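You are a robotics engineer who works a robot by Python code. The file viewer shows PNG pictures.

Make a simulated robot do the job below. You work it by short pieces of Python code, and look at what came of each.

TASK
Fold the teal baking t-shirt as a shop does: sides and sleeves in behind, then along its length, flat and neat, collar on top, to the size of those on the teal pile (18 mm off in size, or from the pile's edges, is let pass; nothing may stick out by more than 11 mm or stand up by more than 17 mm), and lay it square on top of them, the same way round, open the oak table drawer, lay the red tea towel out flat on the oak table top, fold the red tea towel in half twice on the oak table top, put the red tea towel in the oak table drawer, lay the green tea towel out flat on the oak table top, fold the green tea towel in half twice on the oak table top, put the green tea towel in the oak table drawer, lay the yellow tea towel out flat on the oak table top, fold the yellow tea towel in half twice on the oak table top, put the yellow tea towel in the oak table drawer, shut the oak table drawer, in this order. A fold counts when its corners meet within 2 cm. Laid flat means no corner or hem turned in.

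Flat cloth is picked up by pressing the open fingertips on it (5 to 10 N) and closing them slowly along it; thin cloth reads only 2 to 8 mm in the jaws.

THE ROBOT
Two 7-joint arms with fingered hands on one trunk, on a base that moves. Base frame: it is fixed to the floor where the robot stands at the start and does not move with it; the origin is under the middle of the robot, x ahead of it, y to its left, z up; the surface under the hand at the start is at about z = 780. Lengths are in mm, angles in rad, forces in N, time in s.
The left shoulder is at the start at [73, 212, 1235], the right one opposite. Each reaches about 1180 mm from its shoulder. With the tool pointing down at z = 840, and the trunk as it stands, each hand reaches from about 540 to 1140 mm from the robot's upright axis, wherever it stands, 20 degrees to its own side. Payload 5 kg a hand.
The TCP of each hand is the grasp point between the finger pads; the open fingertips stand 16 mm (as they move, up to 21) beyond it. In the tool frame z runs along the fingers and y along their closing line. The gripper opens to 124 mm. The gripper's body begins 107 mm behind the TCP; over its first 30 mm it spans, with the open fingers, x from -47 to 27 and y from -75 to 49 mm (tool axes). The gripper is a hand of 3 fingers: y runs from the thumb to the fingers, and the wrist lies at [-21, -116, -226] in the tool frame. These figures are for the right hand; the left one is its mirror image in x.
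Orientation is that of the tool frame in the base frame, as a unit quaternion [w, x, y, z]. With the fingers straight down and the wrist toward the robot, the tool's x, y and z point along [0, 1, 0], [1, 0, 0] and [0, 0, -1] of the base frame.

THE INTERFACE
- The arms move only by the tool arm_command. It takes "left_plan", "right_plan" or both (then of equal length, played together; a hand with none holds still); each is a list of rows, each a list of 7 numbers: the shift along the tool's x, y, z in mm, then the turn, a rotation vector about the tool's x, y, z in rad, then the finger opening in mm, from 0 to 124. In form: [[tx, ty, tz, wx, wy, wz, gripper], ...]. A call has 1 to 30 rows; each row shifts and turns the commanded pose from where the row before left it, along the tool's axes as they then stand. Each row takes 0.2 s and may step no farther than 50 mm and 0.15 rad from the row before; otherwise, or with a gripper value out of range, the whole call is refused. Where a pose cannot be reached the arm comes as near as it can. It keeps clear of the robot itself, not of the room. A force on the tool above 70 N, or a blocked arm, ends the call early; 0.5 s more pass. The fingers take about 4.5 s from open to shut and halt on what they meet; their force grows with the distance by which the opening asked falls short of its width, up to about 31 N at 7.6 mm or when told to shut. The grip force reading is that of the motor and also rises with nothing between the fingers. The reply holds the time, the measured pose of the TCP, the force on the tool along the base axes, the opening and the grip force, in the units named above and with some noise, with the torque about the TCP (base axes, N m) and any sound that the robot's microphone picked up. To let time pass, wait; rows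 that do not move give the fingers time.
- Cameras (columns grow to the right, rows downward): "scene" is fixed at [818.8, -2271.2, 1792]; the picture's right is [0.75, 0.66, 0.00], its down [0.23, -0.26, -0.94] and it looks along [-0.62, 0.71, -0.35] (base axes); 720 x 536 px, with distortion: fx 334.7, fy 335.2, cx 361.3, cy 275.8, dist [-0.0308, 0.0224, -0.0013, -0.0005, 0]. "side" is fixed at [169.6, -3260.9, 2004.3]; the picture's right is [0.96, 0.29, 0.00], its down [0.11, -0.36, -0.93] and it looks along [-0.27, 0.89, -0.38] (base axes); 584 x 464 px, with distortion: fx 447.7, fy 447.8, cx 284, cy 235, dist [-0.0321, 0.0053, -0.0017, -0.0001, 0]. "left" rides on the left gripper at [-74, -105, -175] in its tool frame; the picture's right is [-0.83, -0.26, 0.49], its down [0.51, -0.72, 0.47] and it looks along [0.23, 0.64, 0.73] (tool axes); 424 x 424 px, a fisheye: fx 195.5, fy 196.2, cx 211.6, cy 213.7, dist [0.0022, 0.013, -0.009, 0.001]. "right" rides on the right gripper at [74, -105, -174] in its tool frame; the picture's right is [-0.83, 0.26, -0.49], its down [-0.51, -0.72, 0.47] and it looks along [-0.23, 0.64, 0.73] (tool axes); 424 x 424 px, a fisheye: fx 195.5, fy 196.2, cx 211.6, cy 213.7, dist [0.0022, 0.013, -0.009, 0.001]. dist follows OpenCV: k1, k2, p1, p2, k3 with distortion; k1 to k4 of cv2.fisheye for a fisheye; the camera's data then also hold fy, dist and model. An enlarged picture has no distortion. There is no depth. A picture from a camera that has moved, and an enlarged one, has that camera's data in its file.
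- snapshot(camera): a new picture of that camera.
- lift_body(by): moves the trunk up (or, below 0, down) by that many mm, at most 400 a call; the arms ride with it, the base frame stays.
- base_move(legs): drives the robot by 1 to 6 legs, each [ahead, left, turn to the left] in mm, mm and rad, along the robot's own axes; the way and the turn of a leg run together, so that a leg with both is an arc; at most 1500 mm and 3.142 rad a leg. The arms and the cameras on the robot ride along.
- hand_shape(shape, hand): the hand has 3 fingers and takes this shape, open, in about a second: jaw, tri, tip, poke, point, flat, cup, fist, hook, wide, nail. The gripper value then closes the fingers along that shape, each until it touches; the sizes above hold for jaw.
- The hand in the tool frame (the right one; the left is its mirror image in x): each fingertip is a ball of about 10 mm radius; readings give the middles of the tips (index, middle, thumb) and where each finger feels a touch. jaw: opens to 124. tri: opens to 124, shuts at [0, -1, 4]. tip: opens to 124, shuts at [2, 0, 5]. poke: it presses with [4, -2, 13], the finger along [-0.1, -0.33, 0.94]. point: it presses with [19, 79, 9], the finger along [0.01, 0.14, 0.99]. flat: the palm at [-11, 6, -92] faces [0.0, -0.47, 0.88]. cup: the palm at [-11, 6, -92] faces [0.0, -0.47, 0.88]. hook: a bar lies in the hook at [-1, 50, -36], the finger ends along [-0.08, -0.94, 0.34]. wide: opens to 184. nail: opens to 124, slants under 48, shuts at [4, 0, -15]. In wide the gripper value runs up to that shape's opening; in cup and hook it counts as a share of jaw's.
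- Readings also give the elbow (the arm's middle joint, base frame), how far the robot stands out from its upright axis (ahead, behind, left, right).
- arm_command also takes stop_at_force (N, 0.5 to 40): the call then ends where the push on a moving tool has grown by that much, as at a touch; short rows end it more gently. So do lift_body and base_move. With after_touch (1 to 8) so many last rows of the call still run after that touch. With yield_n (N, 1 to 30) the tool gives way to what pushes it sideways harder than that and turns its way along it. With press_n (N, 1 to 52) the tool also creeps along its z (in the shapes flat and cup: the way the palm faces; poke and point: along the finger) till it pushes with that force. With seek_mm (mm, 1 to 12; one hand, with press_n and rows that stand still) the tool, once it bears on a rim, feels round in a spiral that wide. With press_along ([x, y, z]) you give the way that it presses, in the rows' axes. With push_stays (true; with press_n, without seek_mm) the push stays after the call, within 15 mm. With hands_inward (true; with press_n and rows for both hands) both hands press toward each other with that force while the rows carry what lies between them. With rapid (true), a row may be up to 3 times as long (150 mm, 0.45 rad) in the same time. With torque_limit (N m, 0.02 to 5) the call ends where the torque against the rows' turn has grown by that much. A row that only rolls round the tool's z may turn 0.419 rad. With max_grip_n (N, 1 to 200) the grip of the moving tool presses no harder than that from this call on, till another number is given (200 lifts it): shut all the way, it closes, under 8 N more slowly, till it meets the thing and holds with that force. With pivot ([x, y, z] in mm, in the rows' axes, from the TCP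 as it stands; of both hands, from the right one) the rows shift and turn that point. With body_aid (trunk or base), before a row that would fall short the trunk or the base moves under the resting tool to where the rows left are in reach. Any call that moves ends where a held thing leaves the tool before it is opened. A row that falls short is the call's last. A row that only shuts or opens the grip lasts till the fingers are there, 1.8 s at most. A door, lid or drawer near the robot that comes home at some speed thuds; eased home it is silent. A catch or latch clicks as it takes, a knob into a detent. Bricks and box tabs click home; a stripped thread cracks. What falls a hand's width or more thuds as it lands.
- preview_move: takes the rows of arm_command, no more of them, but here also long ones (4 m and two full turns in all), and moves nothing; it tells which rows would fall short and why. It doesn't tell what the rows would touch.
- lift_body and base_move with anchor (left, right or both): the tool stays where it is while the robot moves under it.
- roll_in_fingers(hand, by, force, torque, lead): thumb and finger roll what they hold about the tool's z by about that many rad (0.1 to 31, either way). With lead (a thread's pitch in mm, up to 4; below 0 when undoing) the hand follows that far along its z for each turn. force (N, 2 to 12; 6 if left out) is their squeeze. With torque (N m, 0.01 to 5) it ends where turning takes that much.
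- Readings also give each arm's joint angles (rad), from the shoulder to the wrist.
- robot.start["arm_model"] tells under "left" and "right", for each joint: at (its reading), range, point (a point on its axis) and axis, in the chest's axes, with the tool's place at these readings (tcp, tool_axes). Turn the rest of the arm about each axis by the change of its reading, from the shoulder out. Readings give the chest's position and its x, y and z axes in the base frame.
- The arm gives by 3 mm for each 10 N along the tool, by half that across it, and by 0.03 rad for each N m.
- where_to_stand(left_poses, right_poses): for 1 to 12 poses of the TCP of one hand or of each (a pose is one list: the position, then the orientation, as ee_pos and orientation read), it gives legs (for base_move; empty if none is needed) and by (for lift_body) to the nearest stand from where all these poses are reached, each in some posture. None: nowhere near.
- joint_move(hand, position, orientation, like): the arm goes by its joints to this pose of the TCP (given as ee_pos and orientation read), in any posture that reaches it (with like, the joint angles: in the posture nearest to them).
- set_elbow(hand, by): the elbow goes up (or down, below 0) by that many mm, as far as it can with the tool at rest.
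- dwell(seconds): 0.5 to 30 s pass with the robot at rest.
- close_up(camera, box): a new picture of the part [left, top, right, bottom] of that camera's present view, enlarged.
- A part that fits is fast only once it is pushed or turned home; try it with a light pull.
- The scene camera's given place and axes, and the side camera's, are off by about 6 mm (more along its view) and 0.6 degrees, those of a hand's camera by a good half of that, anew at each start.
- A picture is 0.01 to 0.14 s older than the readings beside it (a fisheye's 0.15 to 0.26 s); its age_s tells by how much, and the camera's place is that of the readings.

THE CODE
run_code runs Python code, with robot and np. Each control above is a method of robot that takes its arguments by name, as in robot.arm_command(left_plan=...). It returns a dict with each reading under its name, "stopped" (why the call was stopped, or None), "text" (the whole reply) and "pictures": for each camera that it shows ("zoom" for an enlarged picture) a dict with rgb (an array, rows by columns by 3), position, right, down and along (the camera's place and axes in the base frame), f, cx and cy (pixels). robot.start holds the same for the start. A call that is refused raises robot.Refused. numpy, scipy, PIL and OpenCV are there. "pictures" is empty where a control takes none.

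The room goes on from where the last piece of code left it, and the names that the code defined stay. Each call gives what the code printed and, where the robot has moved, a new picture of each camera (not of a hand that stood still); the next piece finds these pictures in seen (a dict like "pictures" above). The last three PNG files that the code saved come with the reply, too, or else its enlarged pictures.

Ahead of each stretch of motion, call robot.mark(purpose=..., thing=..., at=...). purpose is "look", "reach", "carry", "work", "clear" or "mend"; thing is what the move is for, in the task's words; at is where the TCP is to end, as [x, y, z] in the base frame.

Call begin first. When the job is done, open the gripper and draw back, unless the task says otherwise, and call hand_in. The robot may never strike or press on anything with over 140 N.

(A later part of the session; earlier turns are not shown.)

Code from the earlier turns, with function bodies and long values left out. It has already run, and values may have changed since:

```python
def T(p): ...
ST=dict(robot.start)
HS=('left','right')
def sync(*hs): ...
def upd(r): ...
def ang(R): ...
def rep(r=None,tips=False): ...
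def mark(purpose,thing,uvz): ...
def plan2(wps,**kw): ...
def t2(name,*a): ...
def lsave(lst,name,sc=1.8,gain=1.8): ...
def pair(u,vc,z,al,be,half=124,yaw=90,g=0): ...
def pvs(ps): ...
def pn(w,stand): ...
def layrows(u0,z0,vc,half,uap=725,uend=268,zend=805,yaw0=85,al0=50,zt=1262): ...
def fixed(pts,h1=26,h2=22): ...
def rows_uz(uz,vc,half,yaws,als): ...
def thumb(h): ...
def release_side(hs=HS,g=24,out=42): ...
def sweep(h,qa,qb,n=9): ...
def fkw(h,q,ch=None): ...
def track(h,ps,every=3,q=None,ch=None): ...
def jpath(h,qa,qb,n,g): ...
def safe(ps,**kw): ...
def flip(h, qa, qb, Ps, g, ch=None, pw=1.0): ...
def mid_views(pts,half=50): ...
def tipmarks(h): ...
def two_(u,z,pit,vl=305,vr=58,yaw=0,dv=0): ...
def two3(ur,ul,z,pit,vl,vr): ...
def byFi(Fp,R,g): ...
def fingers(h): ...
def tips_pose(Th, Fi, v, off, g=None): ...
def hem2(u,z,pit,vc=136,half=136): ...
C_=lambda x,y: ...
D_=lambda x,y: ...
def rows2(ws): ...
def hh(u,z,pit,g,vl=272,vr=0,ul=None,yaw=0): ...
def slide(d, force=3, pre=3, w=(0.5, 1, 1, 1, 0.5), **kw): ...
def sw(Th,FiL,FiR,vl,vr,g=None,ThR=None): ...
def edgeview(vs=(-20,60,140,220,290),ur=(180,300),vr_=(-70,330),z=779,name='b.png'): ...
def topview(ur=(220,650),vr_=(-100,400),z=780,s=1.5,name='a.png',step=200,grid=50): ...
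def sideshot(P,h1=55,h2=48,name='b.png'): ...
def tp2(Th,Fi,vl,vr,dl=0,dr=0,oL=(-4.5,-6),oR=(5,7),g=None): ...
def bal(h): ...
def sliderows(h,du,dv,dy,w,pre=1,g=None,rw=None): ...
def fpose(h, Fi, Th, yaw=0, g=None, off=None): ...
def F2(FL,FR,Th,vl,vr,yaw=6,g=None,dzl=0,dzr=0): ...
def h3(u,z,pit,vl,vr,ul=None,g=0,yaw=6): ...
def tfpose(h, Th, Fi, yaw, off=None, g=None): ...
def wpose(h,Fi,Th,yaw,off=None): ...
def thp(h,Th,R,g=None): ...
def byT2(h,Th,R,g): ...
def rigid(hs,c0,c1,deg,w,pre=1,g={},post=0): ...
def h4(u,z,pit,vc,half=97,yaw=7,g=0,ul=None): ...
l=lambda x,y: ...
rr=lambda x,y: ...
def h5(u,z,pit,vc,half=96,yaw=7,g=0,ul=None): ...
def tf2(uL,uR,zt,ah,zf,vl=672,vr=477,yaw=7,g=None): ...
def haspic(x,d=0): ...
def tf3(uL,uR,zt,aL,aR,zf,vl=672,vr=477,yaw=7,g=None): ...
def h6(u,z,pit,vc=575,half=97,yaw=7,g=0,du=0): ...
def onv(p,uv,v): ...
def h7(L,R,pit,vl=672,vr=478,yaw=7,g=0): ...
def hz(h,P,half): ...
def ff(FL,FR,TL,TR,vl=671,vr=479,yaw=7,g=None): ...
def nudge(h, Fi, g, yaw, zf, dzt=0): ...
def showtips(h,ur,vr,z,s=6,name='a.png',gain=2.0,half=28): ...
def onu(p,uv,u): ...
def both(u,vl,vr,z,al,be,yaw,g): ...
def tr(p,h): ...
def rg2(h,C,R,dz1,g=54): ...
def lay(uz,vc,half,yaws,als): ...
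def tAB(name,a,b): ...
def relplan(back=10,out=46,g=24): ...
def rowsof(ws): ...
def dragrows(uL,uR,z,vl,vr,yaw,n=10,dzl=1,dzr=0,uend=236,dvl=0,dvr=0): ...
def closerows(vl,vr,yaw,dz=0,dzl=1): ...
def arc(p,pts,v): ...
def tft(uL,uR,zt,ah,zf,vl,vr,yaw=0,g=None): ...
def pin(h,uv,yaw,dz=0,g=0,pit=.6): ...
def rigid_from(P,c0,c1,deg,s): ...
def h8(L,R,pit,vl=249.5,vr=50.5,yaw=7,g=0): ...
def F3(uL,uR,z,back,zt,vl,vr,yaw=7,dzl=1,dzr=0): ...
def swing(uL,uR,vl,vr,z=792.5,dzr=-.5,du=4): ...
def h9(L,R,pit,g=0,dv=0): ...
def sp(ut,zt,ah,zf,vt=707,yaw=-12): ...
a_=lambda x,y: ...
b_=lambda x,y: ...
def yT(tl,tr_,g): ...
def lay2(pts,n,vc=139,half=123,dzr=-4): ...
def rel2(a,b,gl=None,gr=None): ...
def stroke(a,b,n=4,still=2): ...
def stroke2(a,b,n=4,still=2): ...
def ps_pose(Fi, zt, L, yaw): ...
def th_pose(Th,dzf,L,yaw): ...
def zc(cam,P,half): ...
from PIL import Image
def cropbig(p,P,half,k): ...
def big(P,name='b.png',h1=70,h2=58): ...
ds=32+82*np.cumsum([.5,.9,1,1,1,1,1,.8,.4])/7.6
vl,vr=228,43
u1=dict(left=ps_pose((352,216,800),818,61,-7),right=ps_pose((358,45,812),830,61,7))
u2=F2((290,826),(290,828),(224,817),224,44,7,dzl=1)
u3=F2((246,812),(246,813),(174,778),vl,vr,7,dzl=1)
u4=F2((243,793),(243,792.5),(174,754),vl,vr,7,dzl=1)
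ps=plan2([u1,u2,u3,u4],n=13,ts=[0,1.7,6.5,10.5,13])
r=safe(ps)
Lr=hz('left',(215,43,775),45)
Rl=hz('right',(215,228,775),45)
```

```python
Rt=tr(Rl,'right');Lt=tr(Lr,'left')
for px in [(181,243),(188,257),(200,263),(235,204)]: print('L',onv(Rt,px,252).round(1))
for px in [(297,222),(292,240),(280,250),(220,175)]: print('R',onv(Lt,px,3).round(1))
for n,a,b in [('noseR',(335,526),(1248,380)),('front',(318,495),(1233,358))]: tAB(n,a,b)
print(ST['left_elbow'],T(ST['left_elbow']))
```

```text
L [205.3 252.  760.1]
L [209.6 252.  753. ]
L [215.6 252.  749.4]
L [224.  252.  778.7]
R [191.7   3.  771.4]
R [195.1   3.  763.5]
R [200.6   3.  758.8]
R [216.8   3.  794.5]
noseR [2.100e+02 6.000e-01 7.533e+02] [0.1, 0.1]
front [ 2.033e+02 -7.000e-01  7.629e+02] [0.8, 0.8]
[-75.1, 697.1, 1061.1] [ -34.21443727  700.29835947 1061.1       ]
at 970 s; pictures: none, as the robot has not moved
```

```python
TP=[(178,749),(184,742),(191,737),(198,734),(205,734),(210,738),(210,745),(208,752),(206,758),(206,763),(210,766),(213,767)]
ZF=[791.5,790.7]+[790.3]*10
ws=[F2((243,z+.3),(243,z),t,vl,vr,7,dzl=1) for t,z in zip(TP,ZF)]
ps=rowsof(ws+[ws[-1]])
print([round(ang(R)[1]) for p,R,g in ps['left']],[round(g) for p,R,g in ps['left']])
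track('left',ps['left'],3)
mark('work','yellow tea towel',ws[-1]['right'][0])
r=safe(ps);rep(r,True)
A,B=sideshot((240,60,780),20,17)
Lr=hz('left',(215,43,775),45);Rl=hz('right',(215,228,775),45);lsave([Rl,Lr],'c.png',2,1.6)
```

```text
[33, 39, 46, 51, 56, 58, 54, 48, 41, 37, 36, 38, 38] [58, 57, 54, 52, 48, 42, 36, 32, 29, 26, 21, 18, 18]
    l [210. 235. 764.] [-7. 46. -0.] [ 1.36  0.87 -1.86  2.18 -0.82 -1.39  1.89] 0 [ -60.  690. 1010.]
    l [218. 233. 764.] [-7. 58.  0.] [ 1.24  0.84 -1.81  2.07 -1.1  -1.42  1.97] 0 [-80. 680. 980.]
    l [217. 234. 775.] [-7. 41.  0.] [ 1.29  0.89 -1.71  2.22 -0.7  -1.31  1.77] 0 [ -80.  700. 1000.]
    l [221. 233. 780.] [-7. 38.  0.] [ 1.27  0.9  -1.65  2.23 -0.61 -1.28  1.71] 0 [ -80.  700. 1000.]
    l [221. 233. 780.] [-7. 38.  0.] [ 1.26  0.9  -1.63  2.23 -0.61 -1.27  1.71] 0 [ -90.  700. 1000.]
13: every row is in reach
left [220.3 231.9 782.8] [-7.1 37.9 -0.2] open 19.0 gf 13.2 F [ 0.7 -1.4  6.7] q [ 1.49  0.87 -1.89  2.24 -0.57 -1.36  1.84] dcmd [-0.6 -1.2  3.2]
    tips [[-9.6, 16.5, 4.3], [16.0, 17.9, 4.1], [-2.0, -8.0, 0.6]] [[234.7, 220.5, 789.6], [238.8, 245.7, 790.5], [214.2, 230.7, 777.4]]
right [229.5  38.7 788.4] [ 7.  37.8 -0.3] open 18.2 gf 11.1 F [ 0.1 -0.8  4.6] q [ 1.13  0.91 -1.45  2.24 -0.59 -1.21  1.61] dcmd [-1.  -0.2  1.4]
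    tips [[8.0, 14.5, 3.8], [-14.6, 17.1, 3.9], [1.7, -12.2, 0.8]] [[242.2, 48.3, 794.2], [247.0, 26.1, 795.9], [220.2, 39.2, 780.3]]
t: 972.7 | left joints allow a turn about the tool's z of: [1.745, -2.443] | right joints allow a turn about the tool's z of: [2.443, -1.92] | trunk travel left (down, up): [-428.0, 135.0] | robot x, y, heading: [-391.6, 117.8, 0.06] | stands out: [650.0, 260.0, 640.0, 650.0] | chest position: [-338.1, 118.2, 1243.1] | stops so far: 1
at 973 s; pictures: scene, right, left, side, b.png, c.png
```

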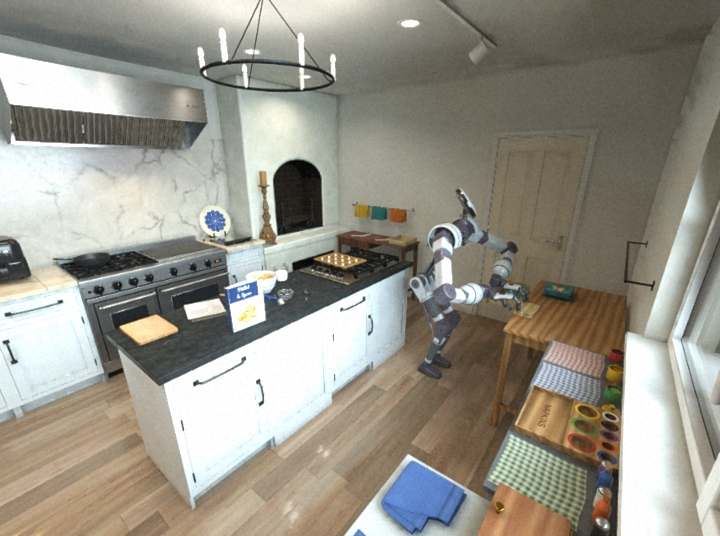

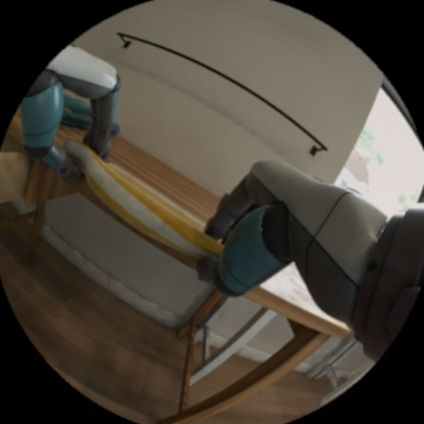

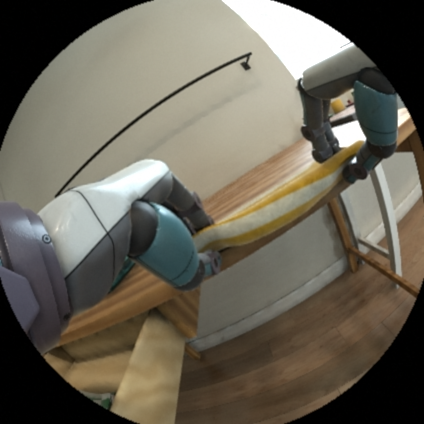

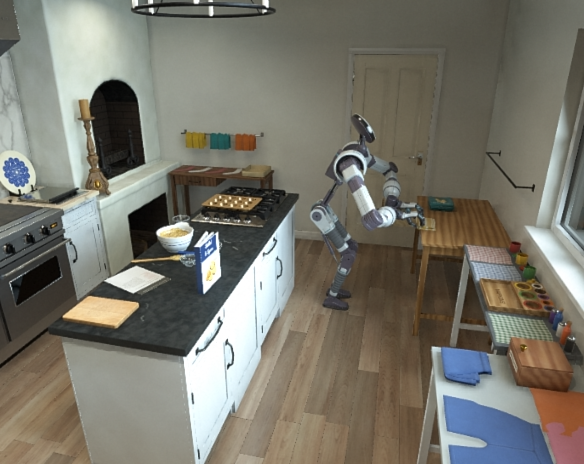

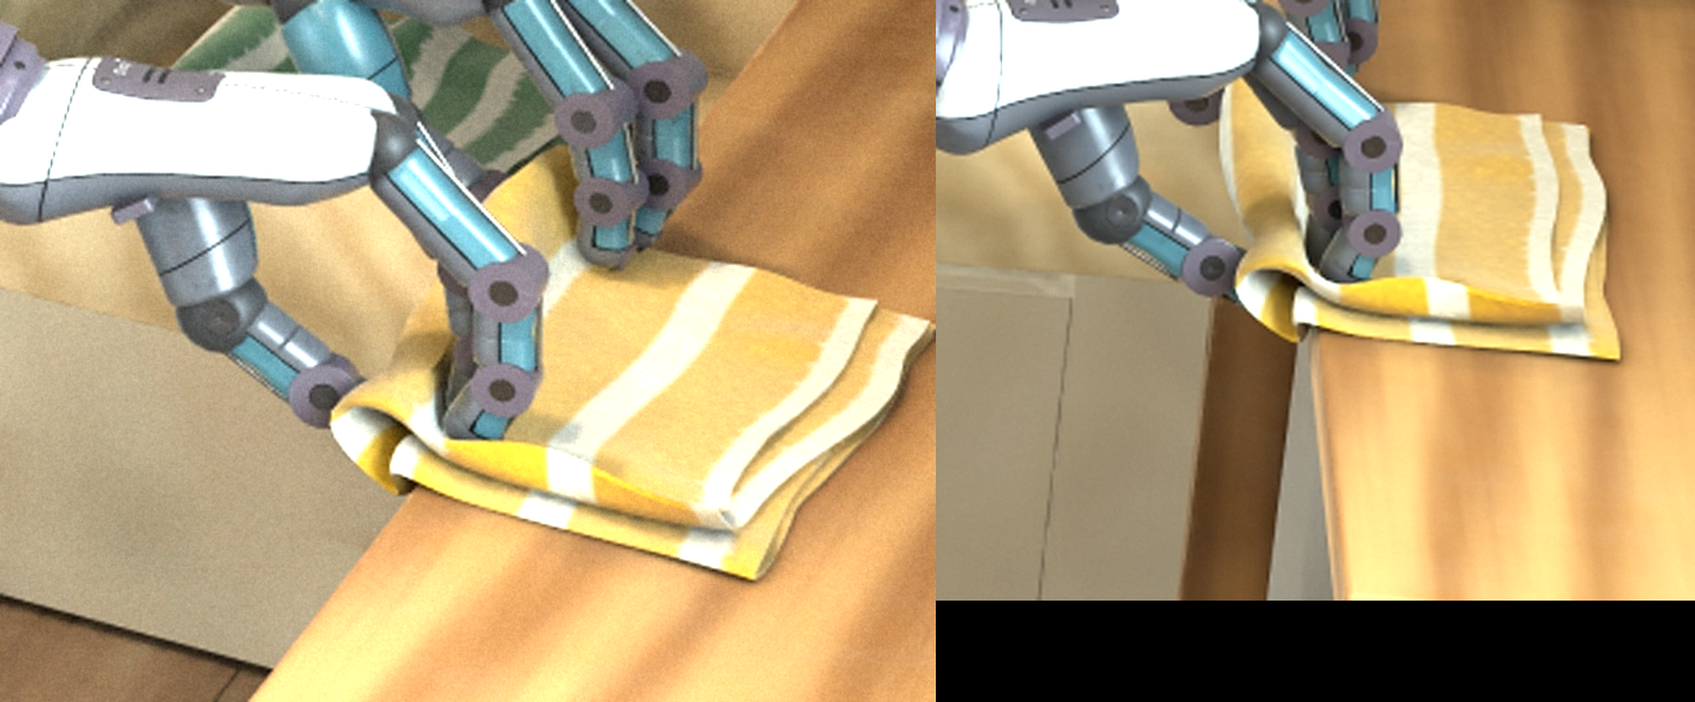

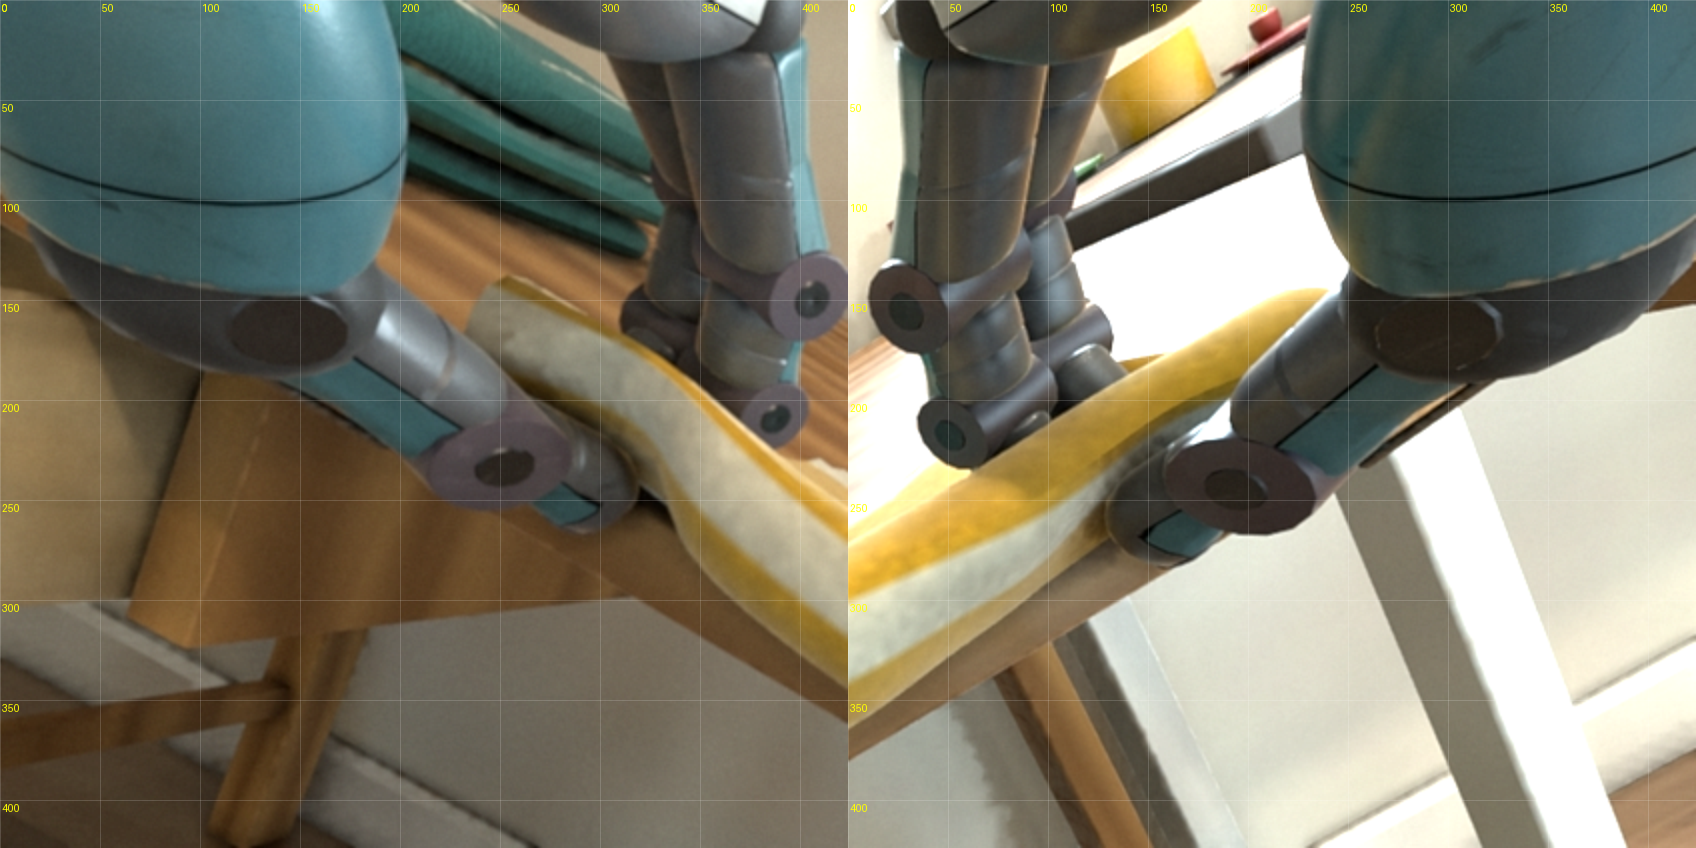

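```python
ws=[F2((243,z+.3),(243,z),t,vl,vr,7,dzl=1) for t,z in [((208,769),790.8),((202,769),791),((196,767),791),((190,763),791),((186,758),791)]]
ws+=[F2((243+d,791.3),(243+d,791),(184+d*.3,755),vl,vr,7,dzl=1) for d in (0,4,9,13,13,13)]
mark('mend','yellow tea towel',ws[-1]['right'][0])
r=safe(rowsof(ws));rep(r,True)
A,B=sideshot((270,60,780),20,17)
FX=topview((150,410),(-40,290),786,2.3)
Lr=hz('left',(215,43,775),45);Rl=hz('right',(215,228,775),45);lsave([Rl,Lr],'c.png',2,1.6)
```

```text
11: every row is in reach
left [215.2 235.  775. ] [-7.4 27.7 -0. ] open 58.9 gf 0.1 F [ 0.3 -0.6  0.3] q [ 1.56  0.88 -1.88  2.27 -0.32 -1.31  1.77] dcmd [-0.3 -0.4  0.6]
    tips [[-8.7, 39.8, 4.7], [15.9, 39.4, 4.7], [0.0, -40.3, 3.2]] [[251.2, 221.6, 789.3], [254.0, 246.0, 789.1], [181.3, 239.4, 753.4]]
right [224.2  36.2 781.6] [ 7.1 27.7 -0.3] open 57.9 gf 0.0 F [ 0.1 -0.4  0.7] q [ 1.19  0.92 -1.43  2.26 -0.32 -1.23  1.5 ] dcmd [-0.8 -0.4 -0.1]
    tips [[9.2, 39.6, 4.2], [-14.9, 37.9, 5.5], [-1.2, -38.5, 3.5]] [[259.8, 49.8, 796.2], [261.8, 25.8, 794.4], [192.1, 30.9, 760.6]]
t: 975.4 | left_mean force: [-0.05, -0.7, -0.14] | right_mean force: [-0.21, -0.53, 0.42] | left joints allow a turn about the tool's z of: [1.571, -1.047] | right joints allow a turn about the tool's z of: [1.745, -1.745] | trunk travel left (down, up): [-428.0, 135.0] | robot x, y, heading: [-391.6, 117.8, 0.06] | stands out: [670.0, 260.0, 640.0, 650.0] | chest position: [-337.4, 118.6, 1242.6] | stops so far: 1
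at 975 s; pictures: scene, right, left, side, b.png, a.png, c.png
```

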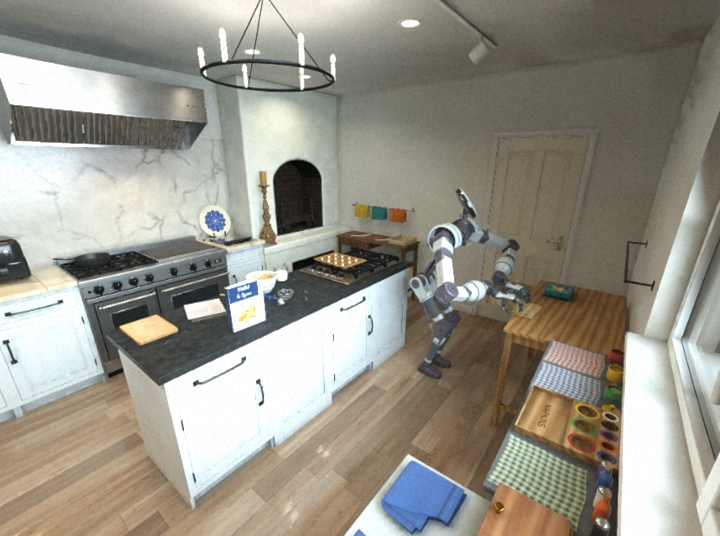

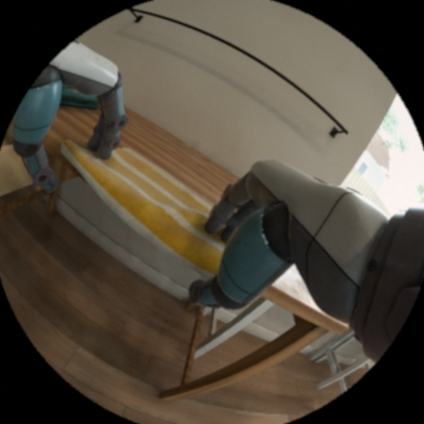

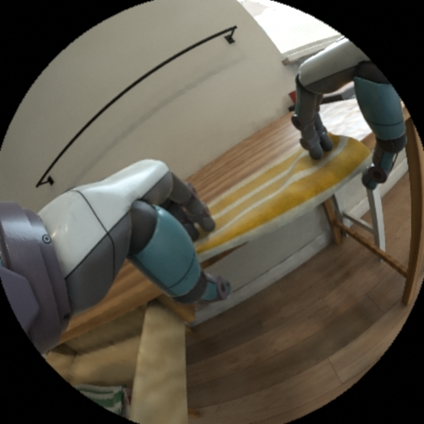

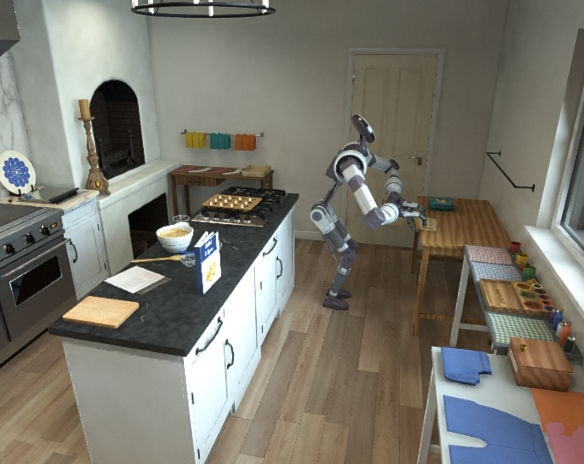

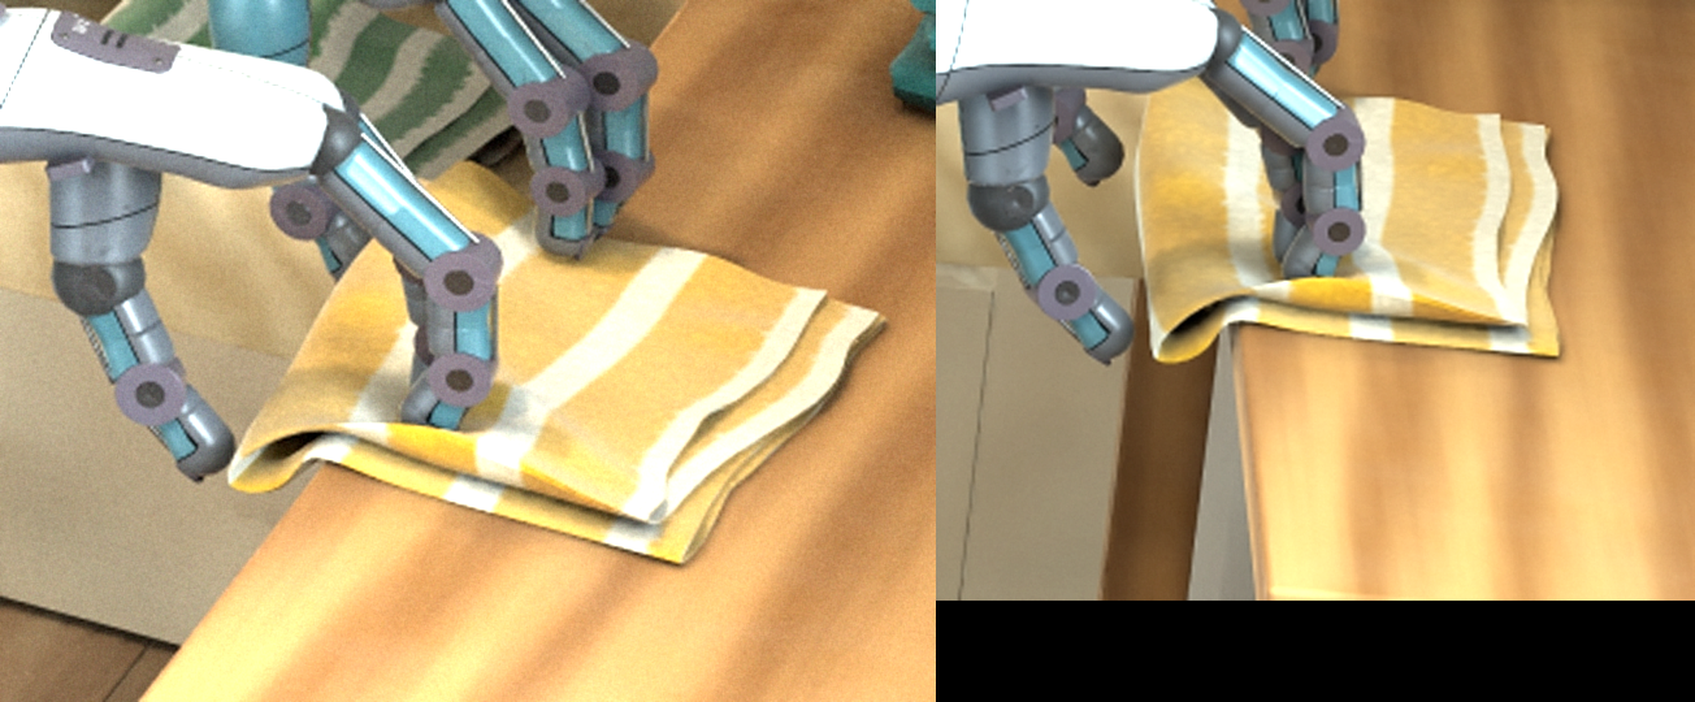

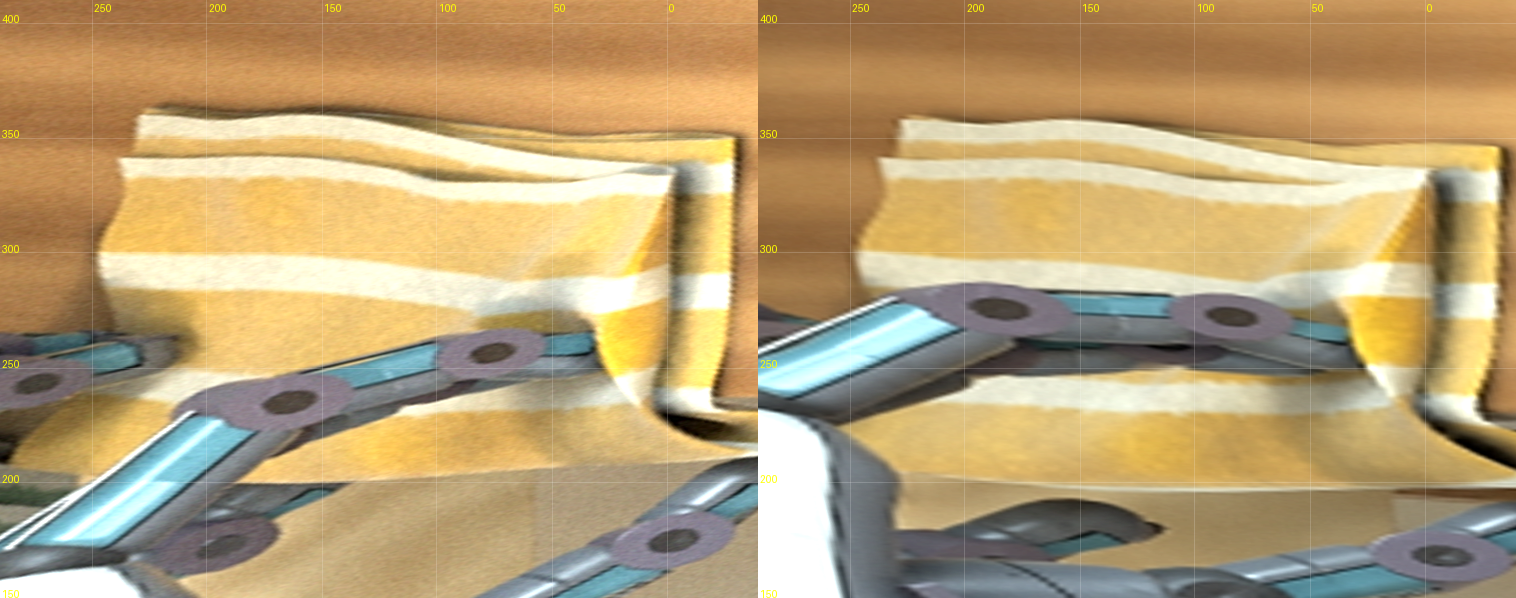

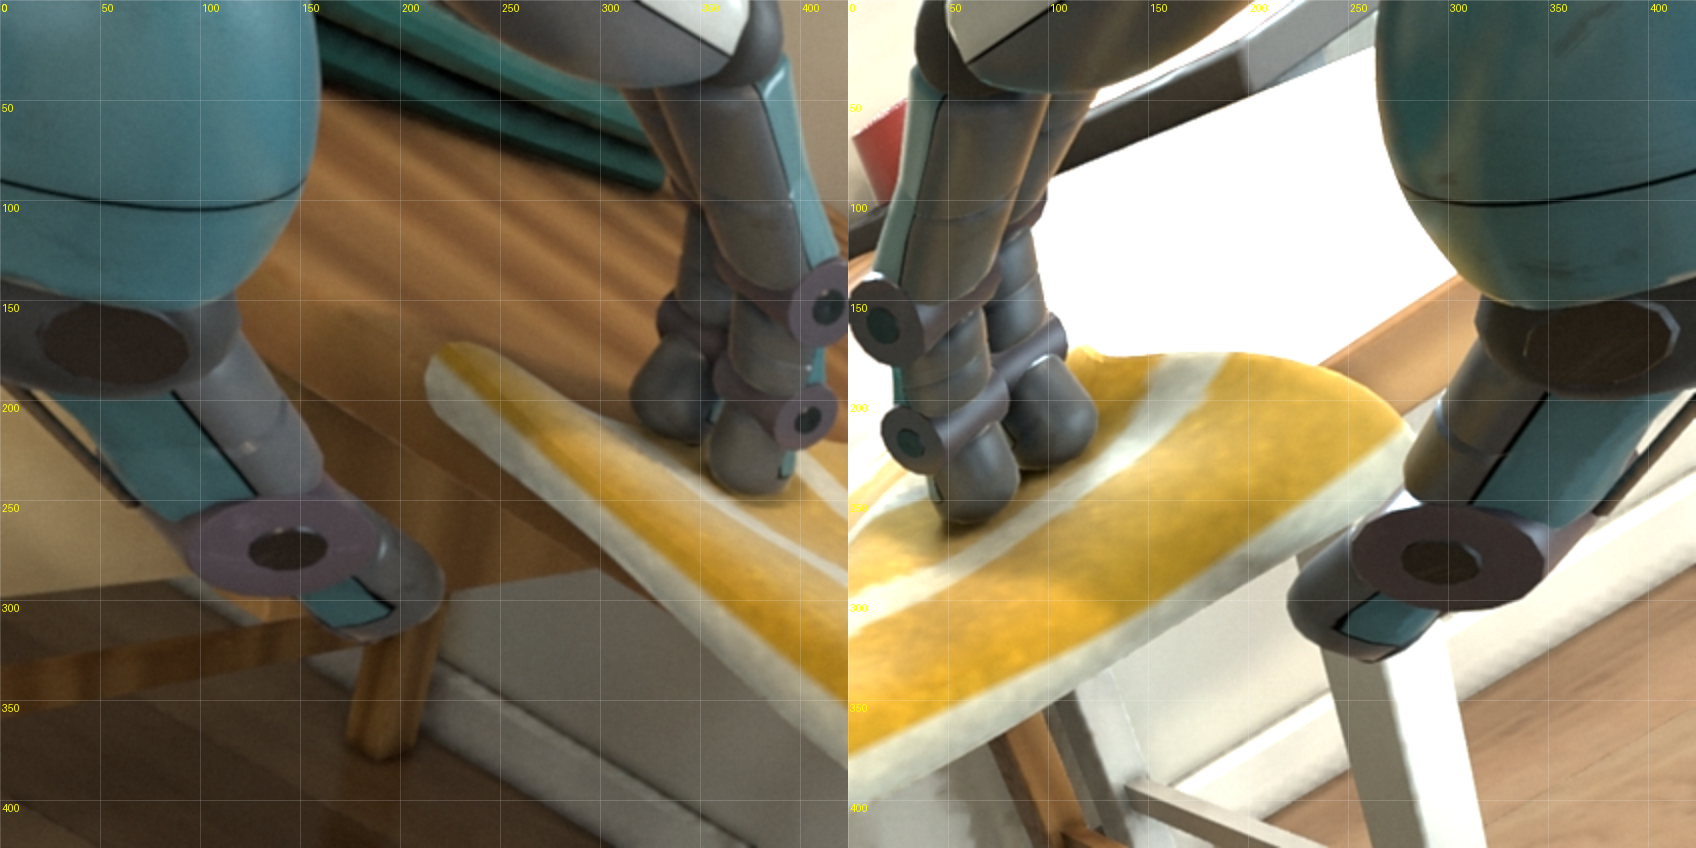

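```python
sync()
FL=np.array([369.5-4.5,214+3,784.3]);FR=np.array([358.5+5,62-2,794.6])
u1=F2((254,803),(254,804),(180,772),vl,vr,7,dzl=1)
u2=F2((268,822),(268,824),(200,816),225,48,7,dzl=1)
u3=dict(left=ps_pose(FL+[4,0,12],803,59,-7),right=ps_pose(FR+[4,0,14],816,58,7))
u4=dict(left=ps_pose(FL,788.8,57,-7),right=ps_pose(FR,798.4,56,7))
ps=plan2([u1,u2,u3,u4],n=13,ts=[0,2,5.5,10.5,13])
for h in HS: ps[h]+=[ps[h][-1]]*2
mark('mend','yellow tea towel',u4['right'][0])
r=safe(ps);rep(r,True);print([bal(h)[:2] for h in HS])
A,B=sideshot((290,80,785),20,17)
FX=topview((150,410),(-40,290),786,2.3)
Lr=hz('left',(340,60,785),40);Rl=hz('right',(345,220,785),40);lsave([Rl,Lr],'c.png',2,1.6)
```

```text
15: every row is in reach
left [337.2 221.1 791.3] [-7.  -3.3 -0. ] open 37.4 gf 0.1 F [ 0.8 -0.7  2.4] q [ 1.84  0.72 -1.76  1.89  0.72 -1.1   1.31] dcmd [-0.1  0.7  0.5]
    tips [[-8.7, 27.2, 5.0], [15.0, 28.9, 5.6], [-0.1, -29.0, 3.9]] [[362.8, 209.2, 784.7], [367.3, 232.5, 784.0], [308.2, 224.5, 789.1]]
right [336.3  56.5 800.9] [ 7.2 -2.3  0.1] open 34.6 gf 0.1 F [ 0.1 -0.5  0.2] q [ 1.51  0.73 -1.34  1.92  0.62 -1.27  1.1 ] dcmd [ 0.1 -0.1  0.2]
    tips [[7.8, 27.0, 4.7], [-14.7, 26.3, 4.1], [-0.4, -27.2, 4.6]] [[361.9, 67.6, 795.1], [364.0, 45.2, 795.7], [309.2, 52.7, 797.4]]
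t: 978.7 | left_mean force: [0.4, -0.82, 2.17] | right_mean force: [0.06, -0.5, 0.18] | left joints allow a turn about the tool's z of: [3.84, -1.92] | right joints allow a turn about the tool's z of: [0.698, -3.84] | trunk travel left (down, up): [-428.0, 135.0] | robot x, y, heading: [-391.6, 117.8, 0.06] | stands out: [810.0, 260.0, 580.0, 590.0] | chest position: [-337.5, 118.5, 1242.8] | stops so far: 1
[(array([ 0.035,  0.074, -0.064]), array([-0.6,  0.7, -2.4])), (array([-0.02 ,  0.106, -0.044]), array([-0.5, -0. , -0.2]))]
at 979 s; pictures: scene, right, left, side, b.png, a.png, c.png
```

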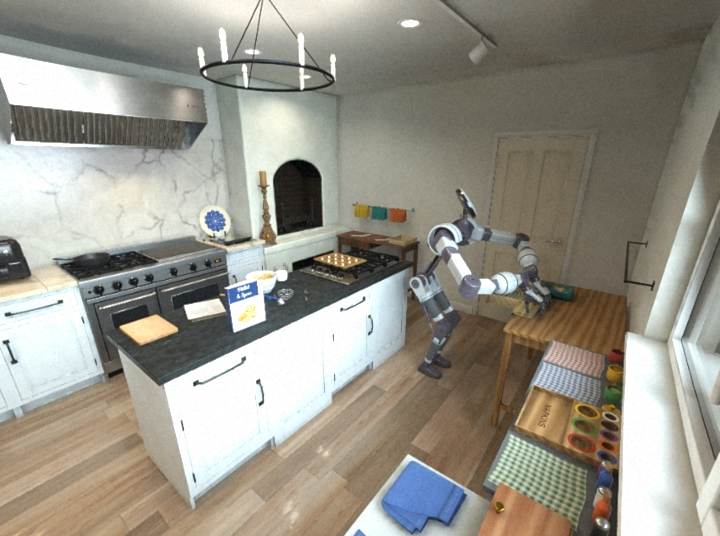

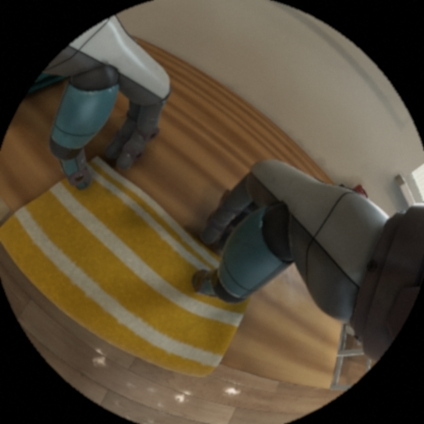

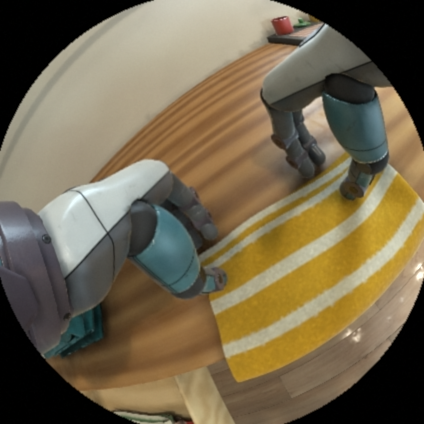

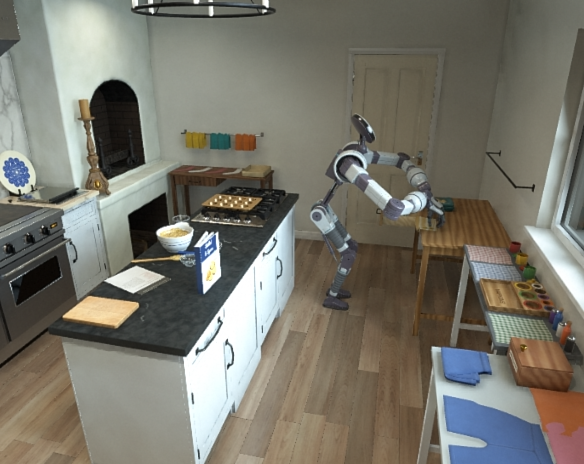

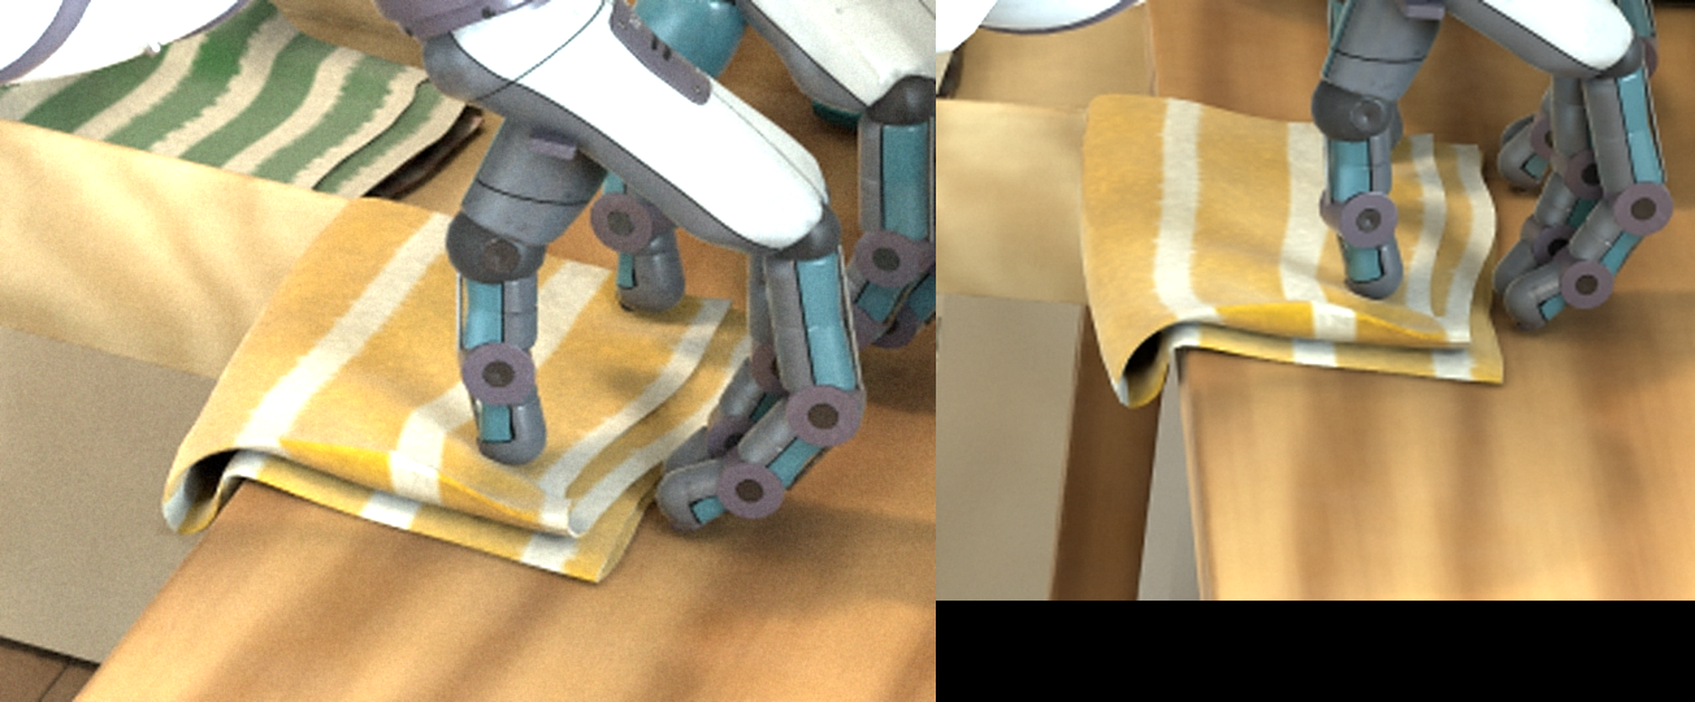

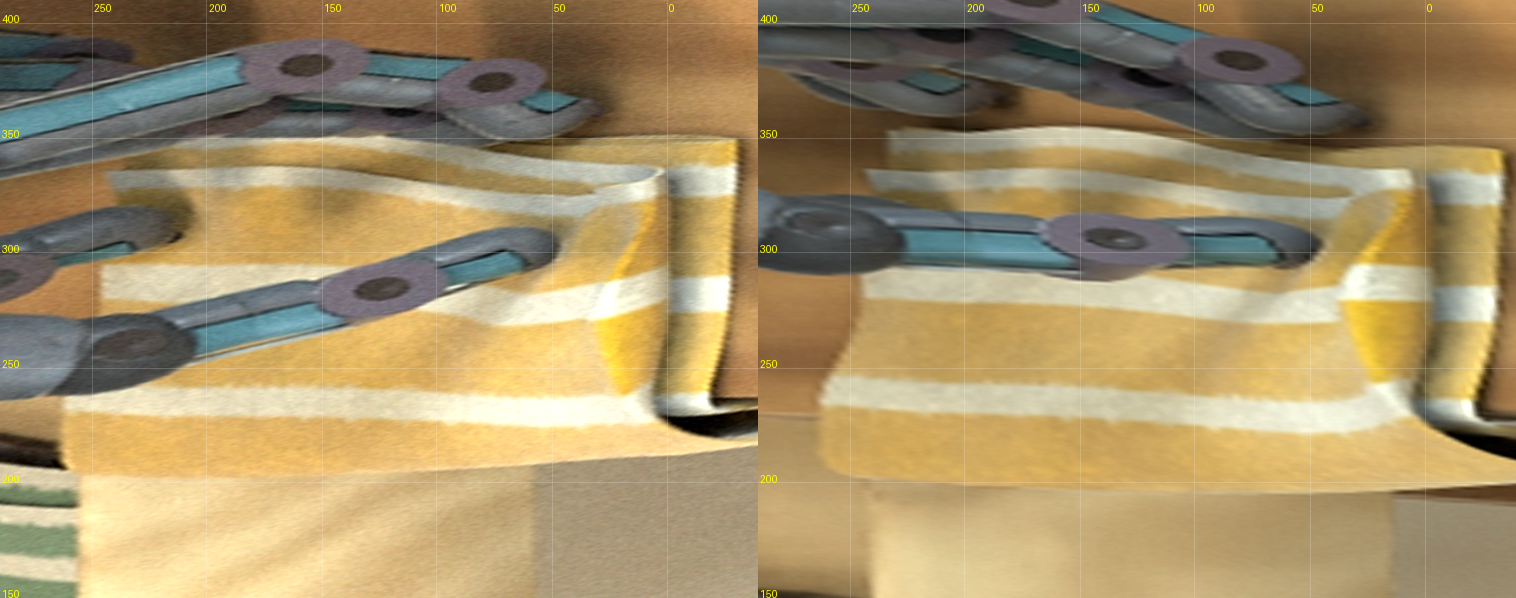

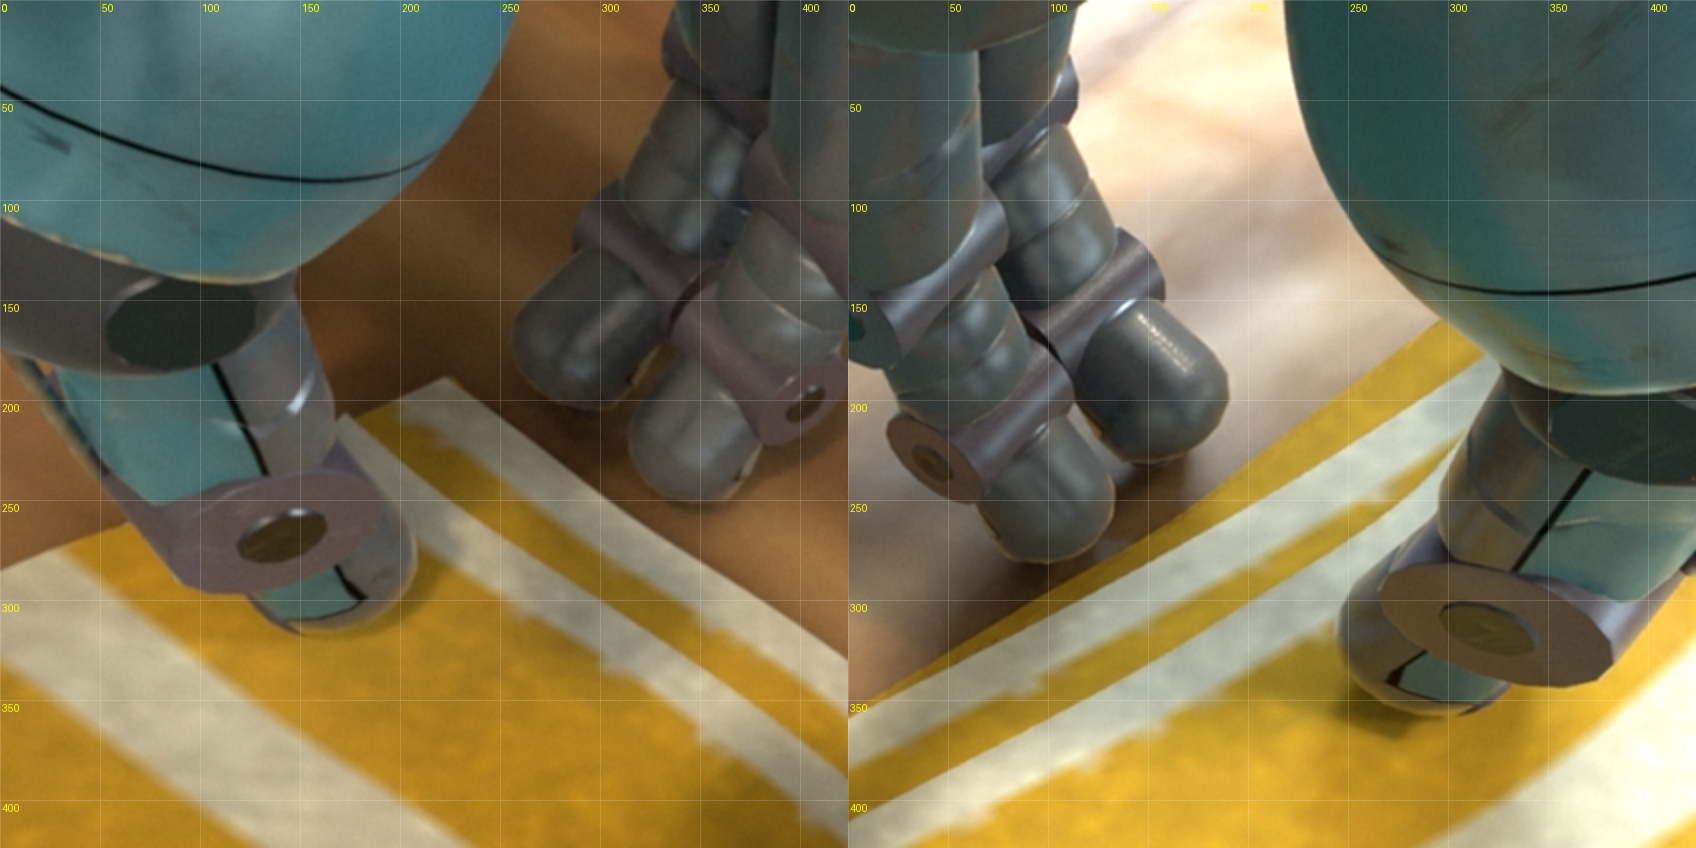

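```python
ws=[dict(left=ps_pose(FL+[0,0,.6],790.6,57,-7),right=ps_pose(FR+[0,0,.3],797.9,56,7))]
for x,a,b in((.33,57,56),(.66,57,56),(1,57,56),(1,53.5,52.5),(1,50,49),(1,46.5,45.5),(1,43,45.5),(1,43,45.5),(1,43,45.5)):
    ws.append(dict(left=ps_pose(FL+[5*x,0,.6],790.6,a,-7),right=ps_pose(FR+[12*x,0,.3],797.9,b,7)))
r=safe(rowsof(ws));rep(r,True);print([bal(h)[:2] for h in HS])
A,B=sideshot((290,80,785),20,17)
FX=topview((150,410),(-40,290),786,2.3)
Lr=hz('left',(345,60,785),40);Rl=hz('right',(350,220,785),40);lsave([Rl,Lr],'c.png',2,1.6)
```

```text
10: every row is in reach
left [349.8 220.1 791.2] [-6.9 -5.7  0.1] open 17.9 gf 3.0 F [-0.1 -0.7 -0.5] q [ 1.85  0.7  -1.75  1.84  0.79 -1.09  1.25] dcmd [ 0.3  0.6 -0.8]
    tips [[-9.2, 15.1, 2.4], [15.0, 17.0, 4.4], [-1.5, -12.2, 1.3]] [[363.3, 209.2, 787.3], [367.9, 233.0, 785.2], [337.4, 220.1, 791.1]]
right [353.7  57.5 801.1] [ 7.2 -1.8  0.3] open 24.8 gf 0.0 F [ 0.3 -0.7  0.8] q [ 1.51  0.71 -1.33  1.87  0.62 -1.25  1.08] dcmd [0.3 0.2 0.5]
    tips [[8.7, 21.9, 4.9], [-15.2, 22.0, 4.6], [-0.1, -23.1, 3.7]] [[374.1, 68.9, 795.6], [377.2, 45.2, 795.7], [330.7, 54.5, 798.1]]
t: 981.2 | left_mean force: [-0.12, -0.59, -0.18] | right_mean force: [0.04, -0.75, 0.58] | left joints allow a turn about the tool's z of: [3.665, -2.094] | right joints allow a turn about the tool's z of: [0.698, -3.84] | trunk travel left (down, up): [-428.0, 135.0] | robot x, y, heading: [-391.6, 117.8, 0.06] | stands out: [810.0, 260.0, 570.0, 580.0] | chest position: [-337.3, 118.6, 1242.8] | stops so far: 1
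[(array([-0.104,  0.089, -0.079]), array([-0.7, -0. ,  0.5])), (array([-0.016,  0.138, -0.044]), array([-0.7,  0.1, -0.8]))]
at 983 s; pictures: scene, right, left, side, b.png, a.png, c.png
```

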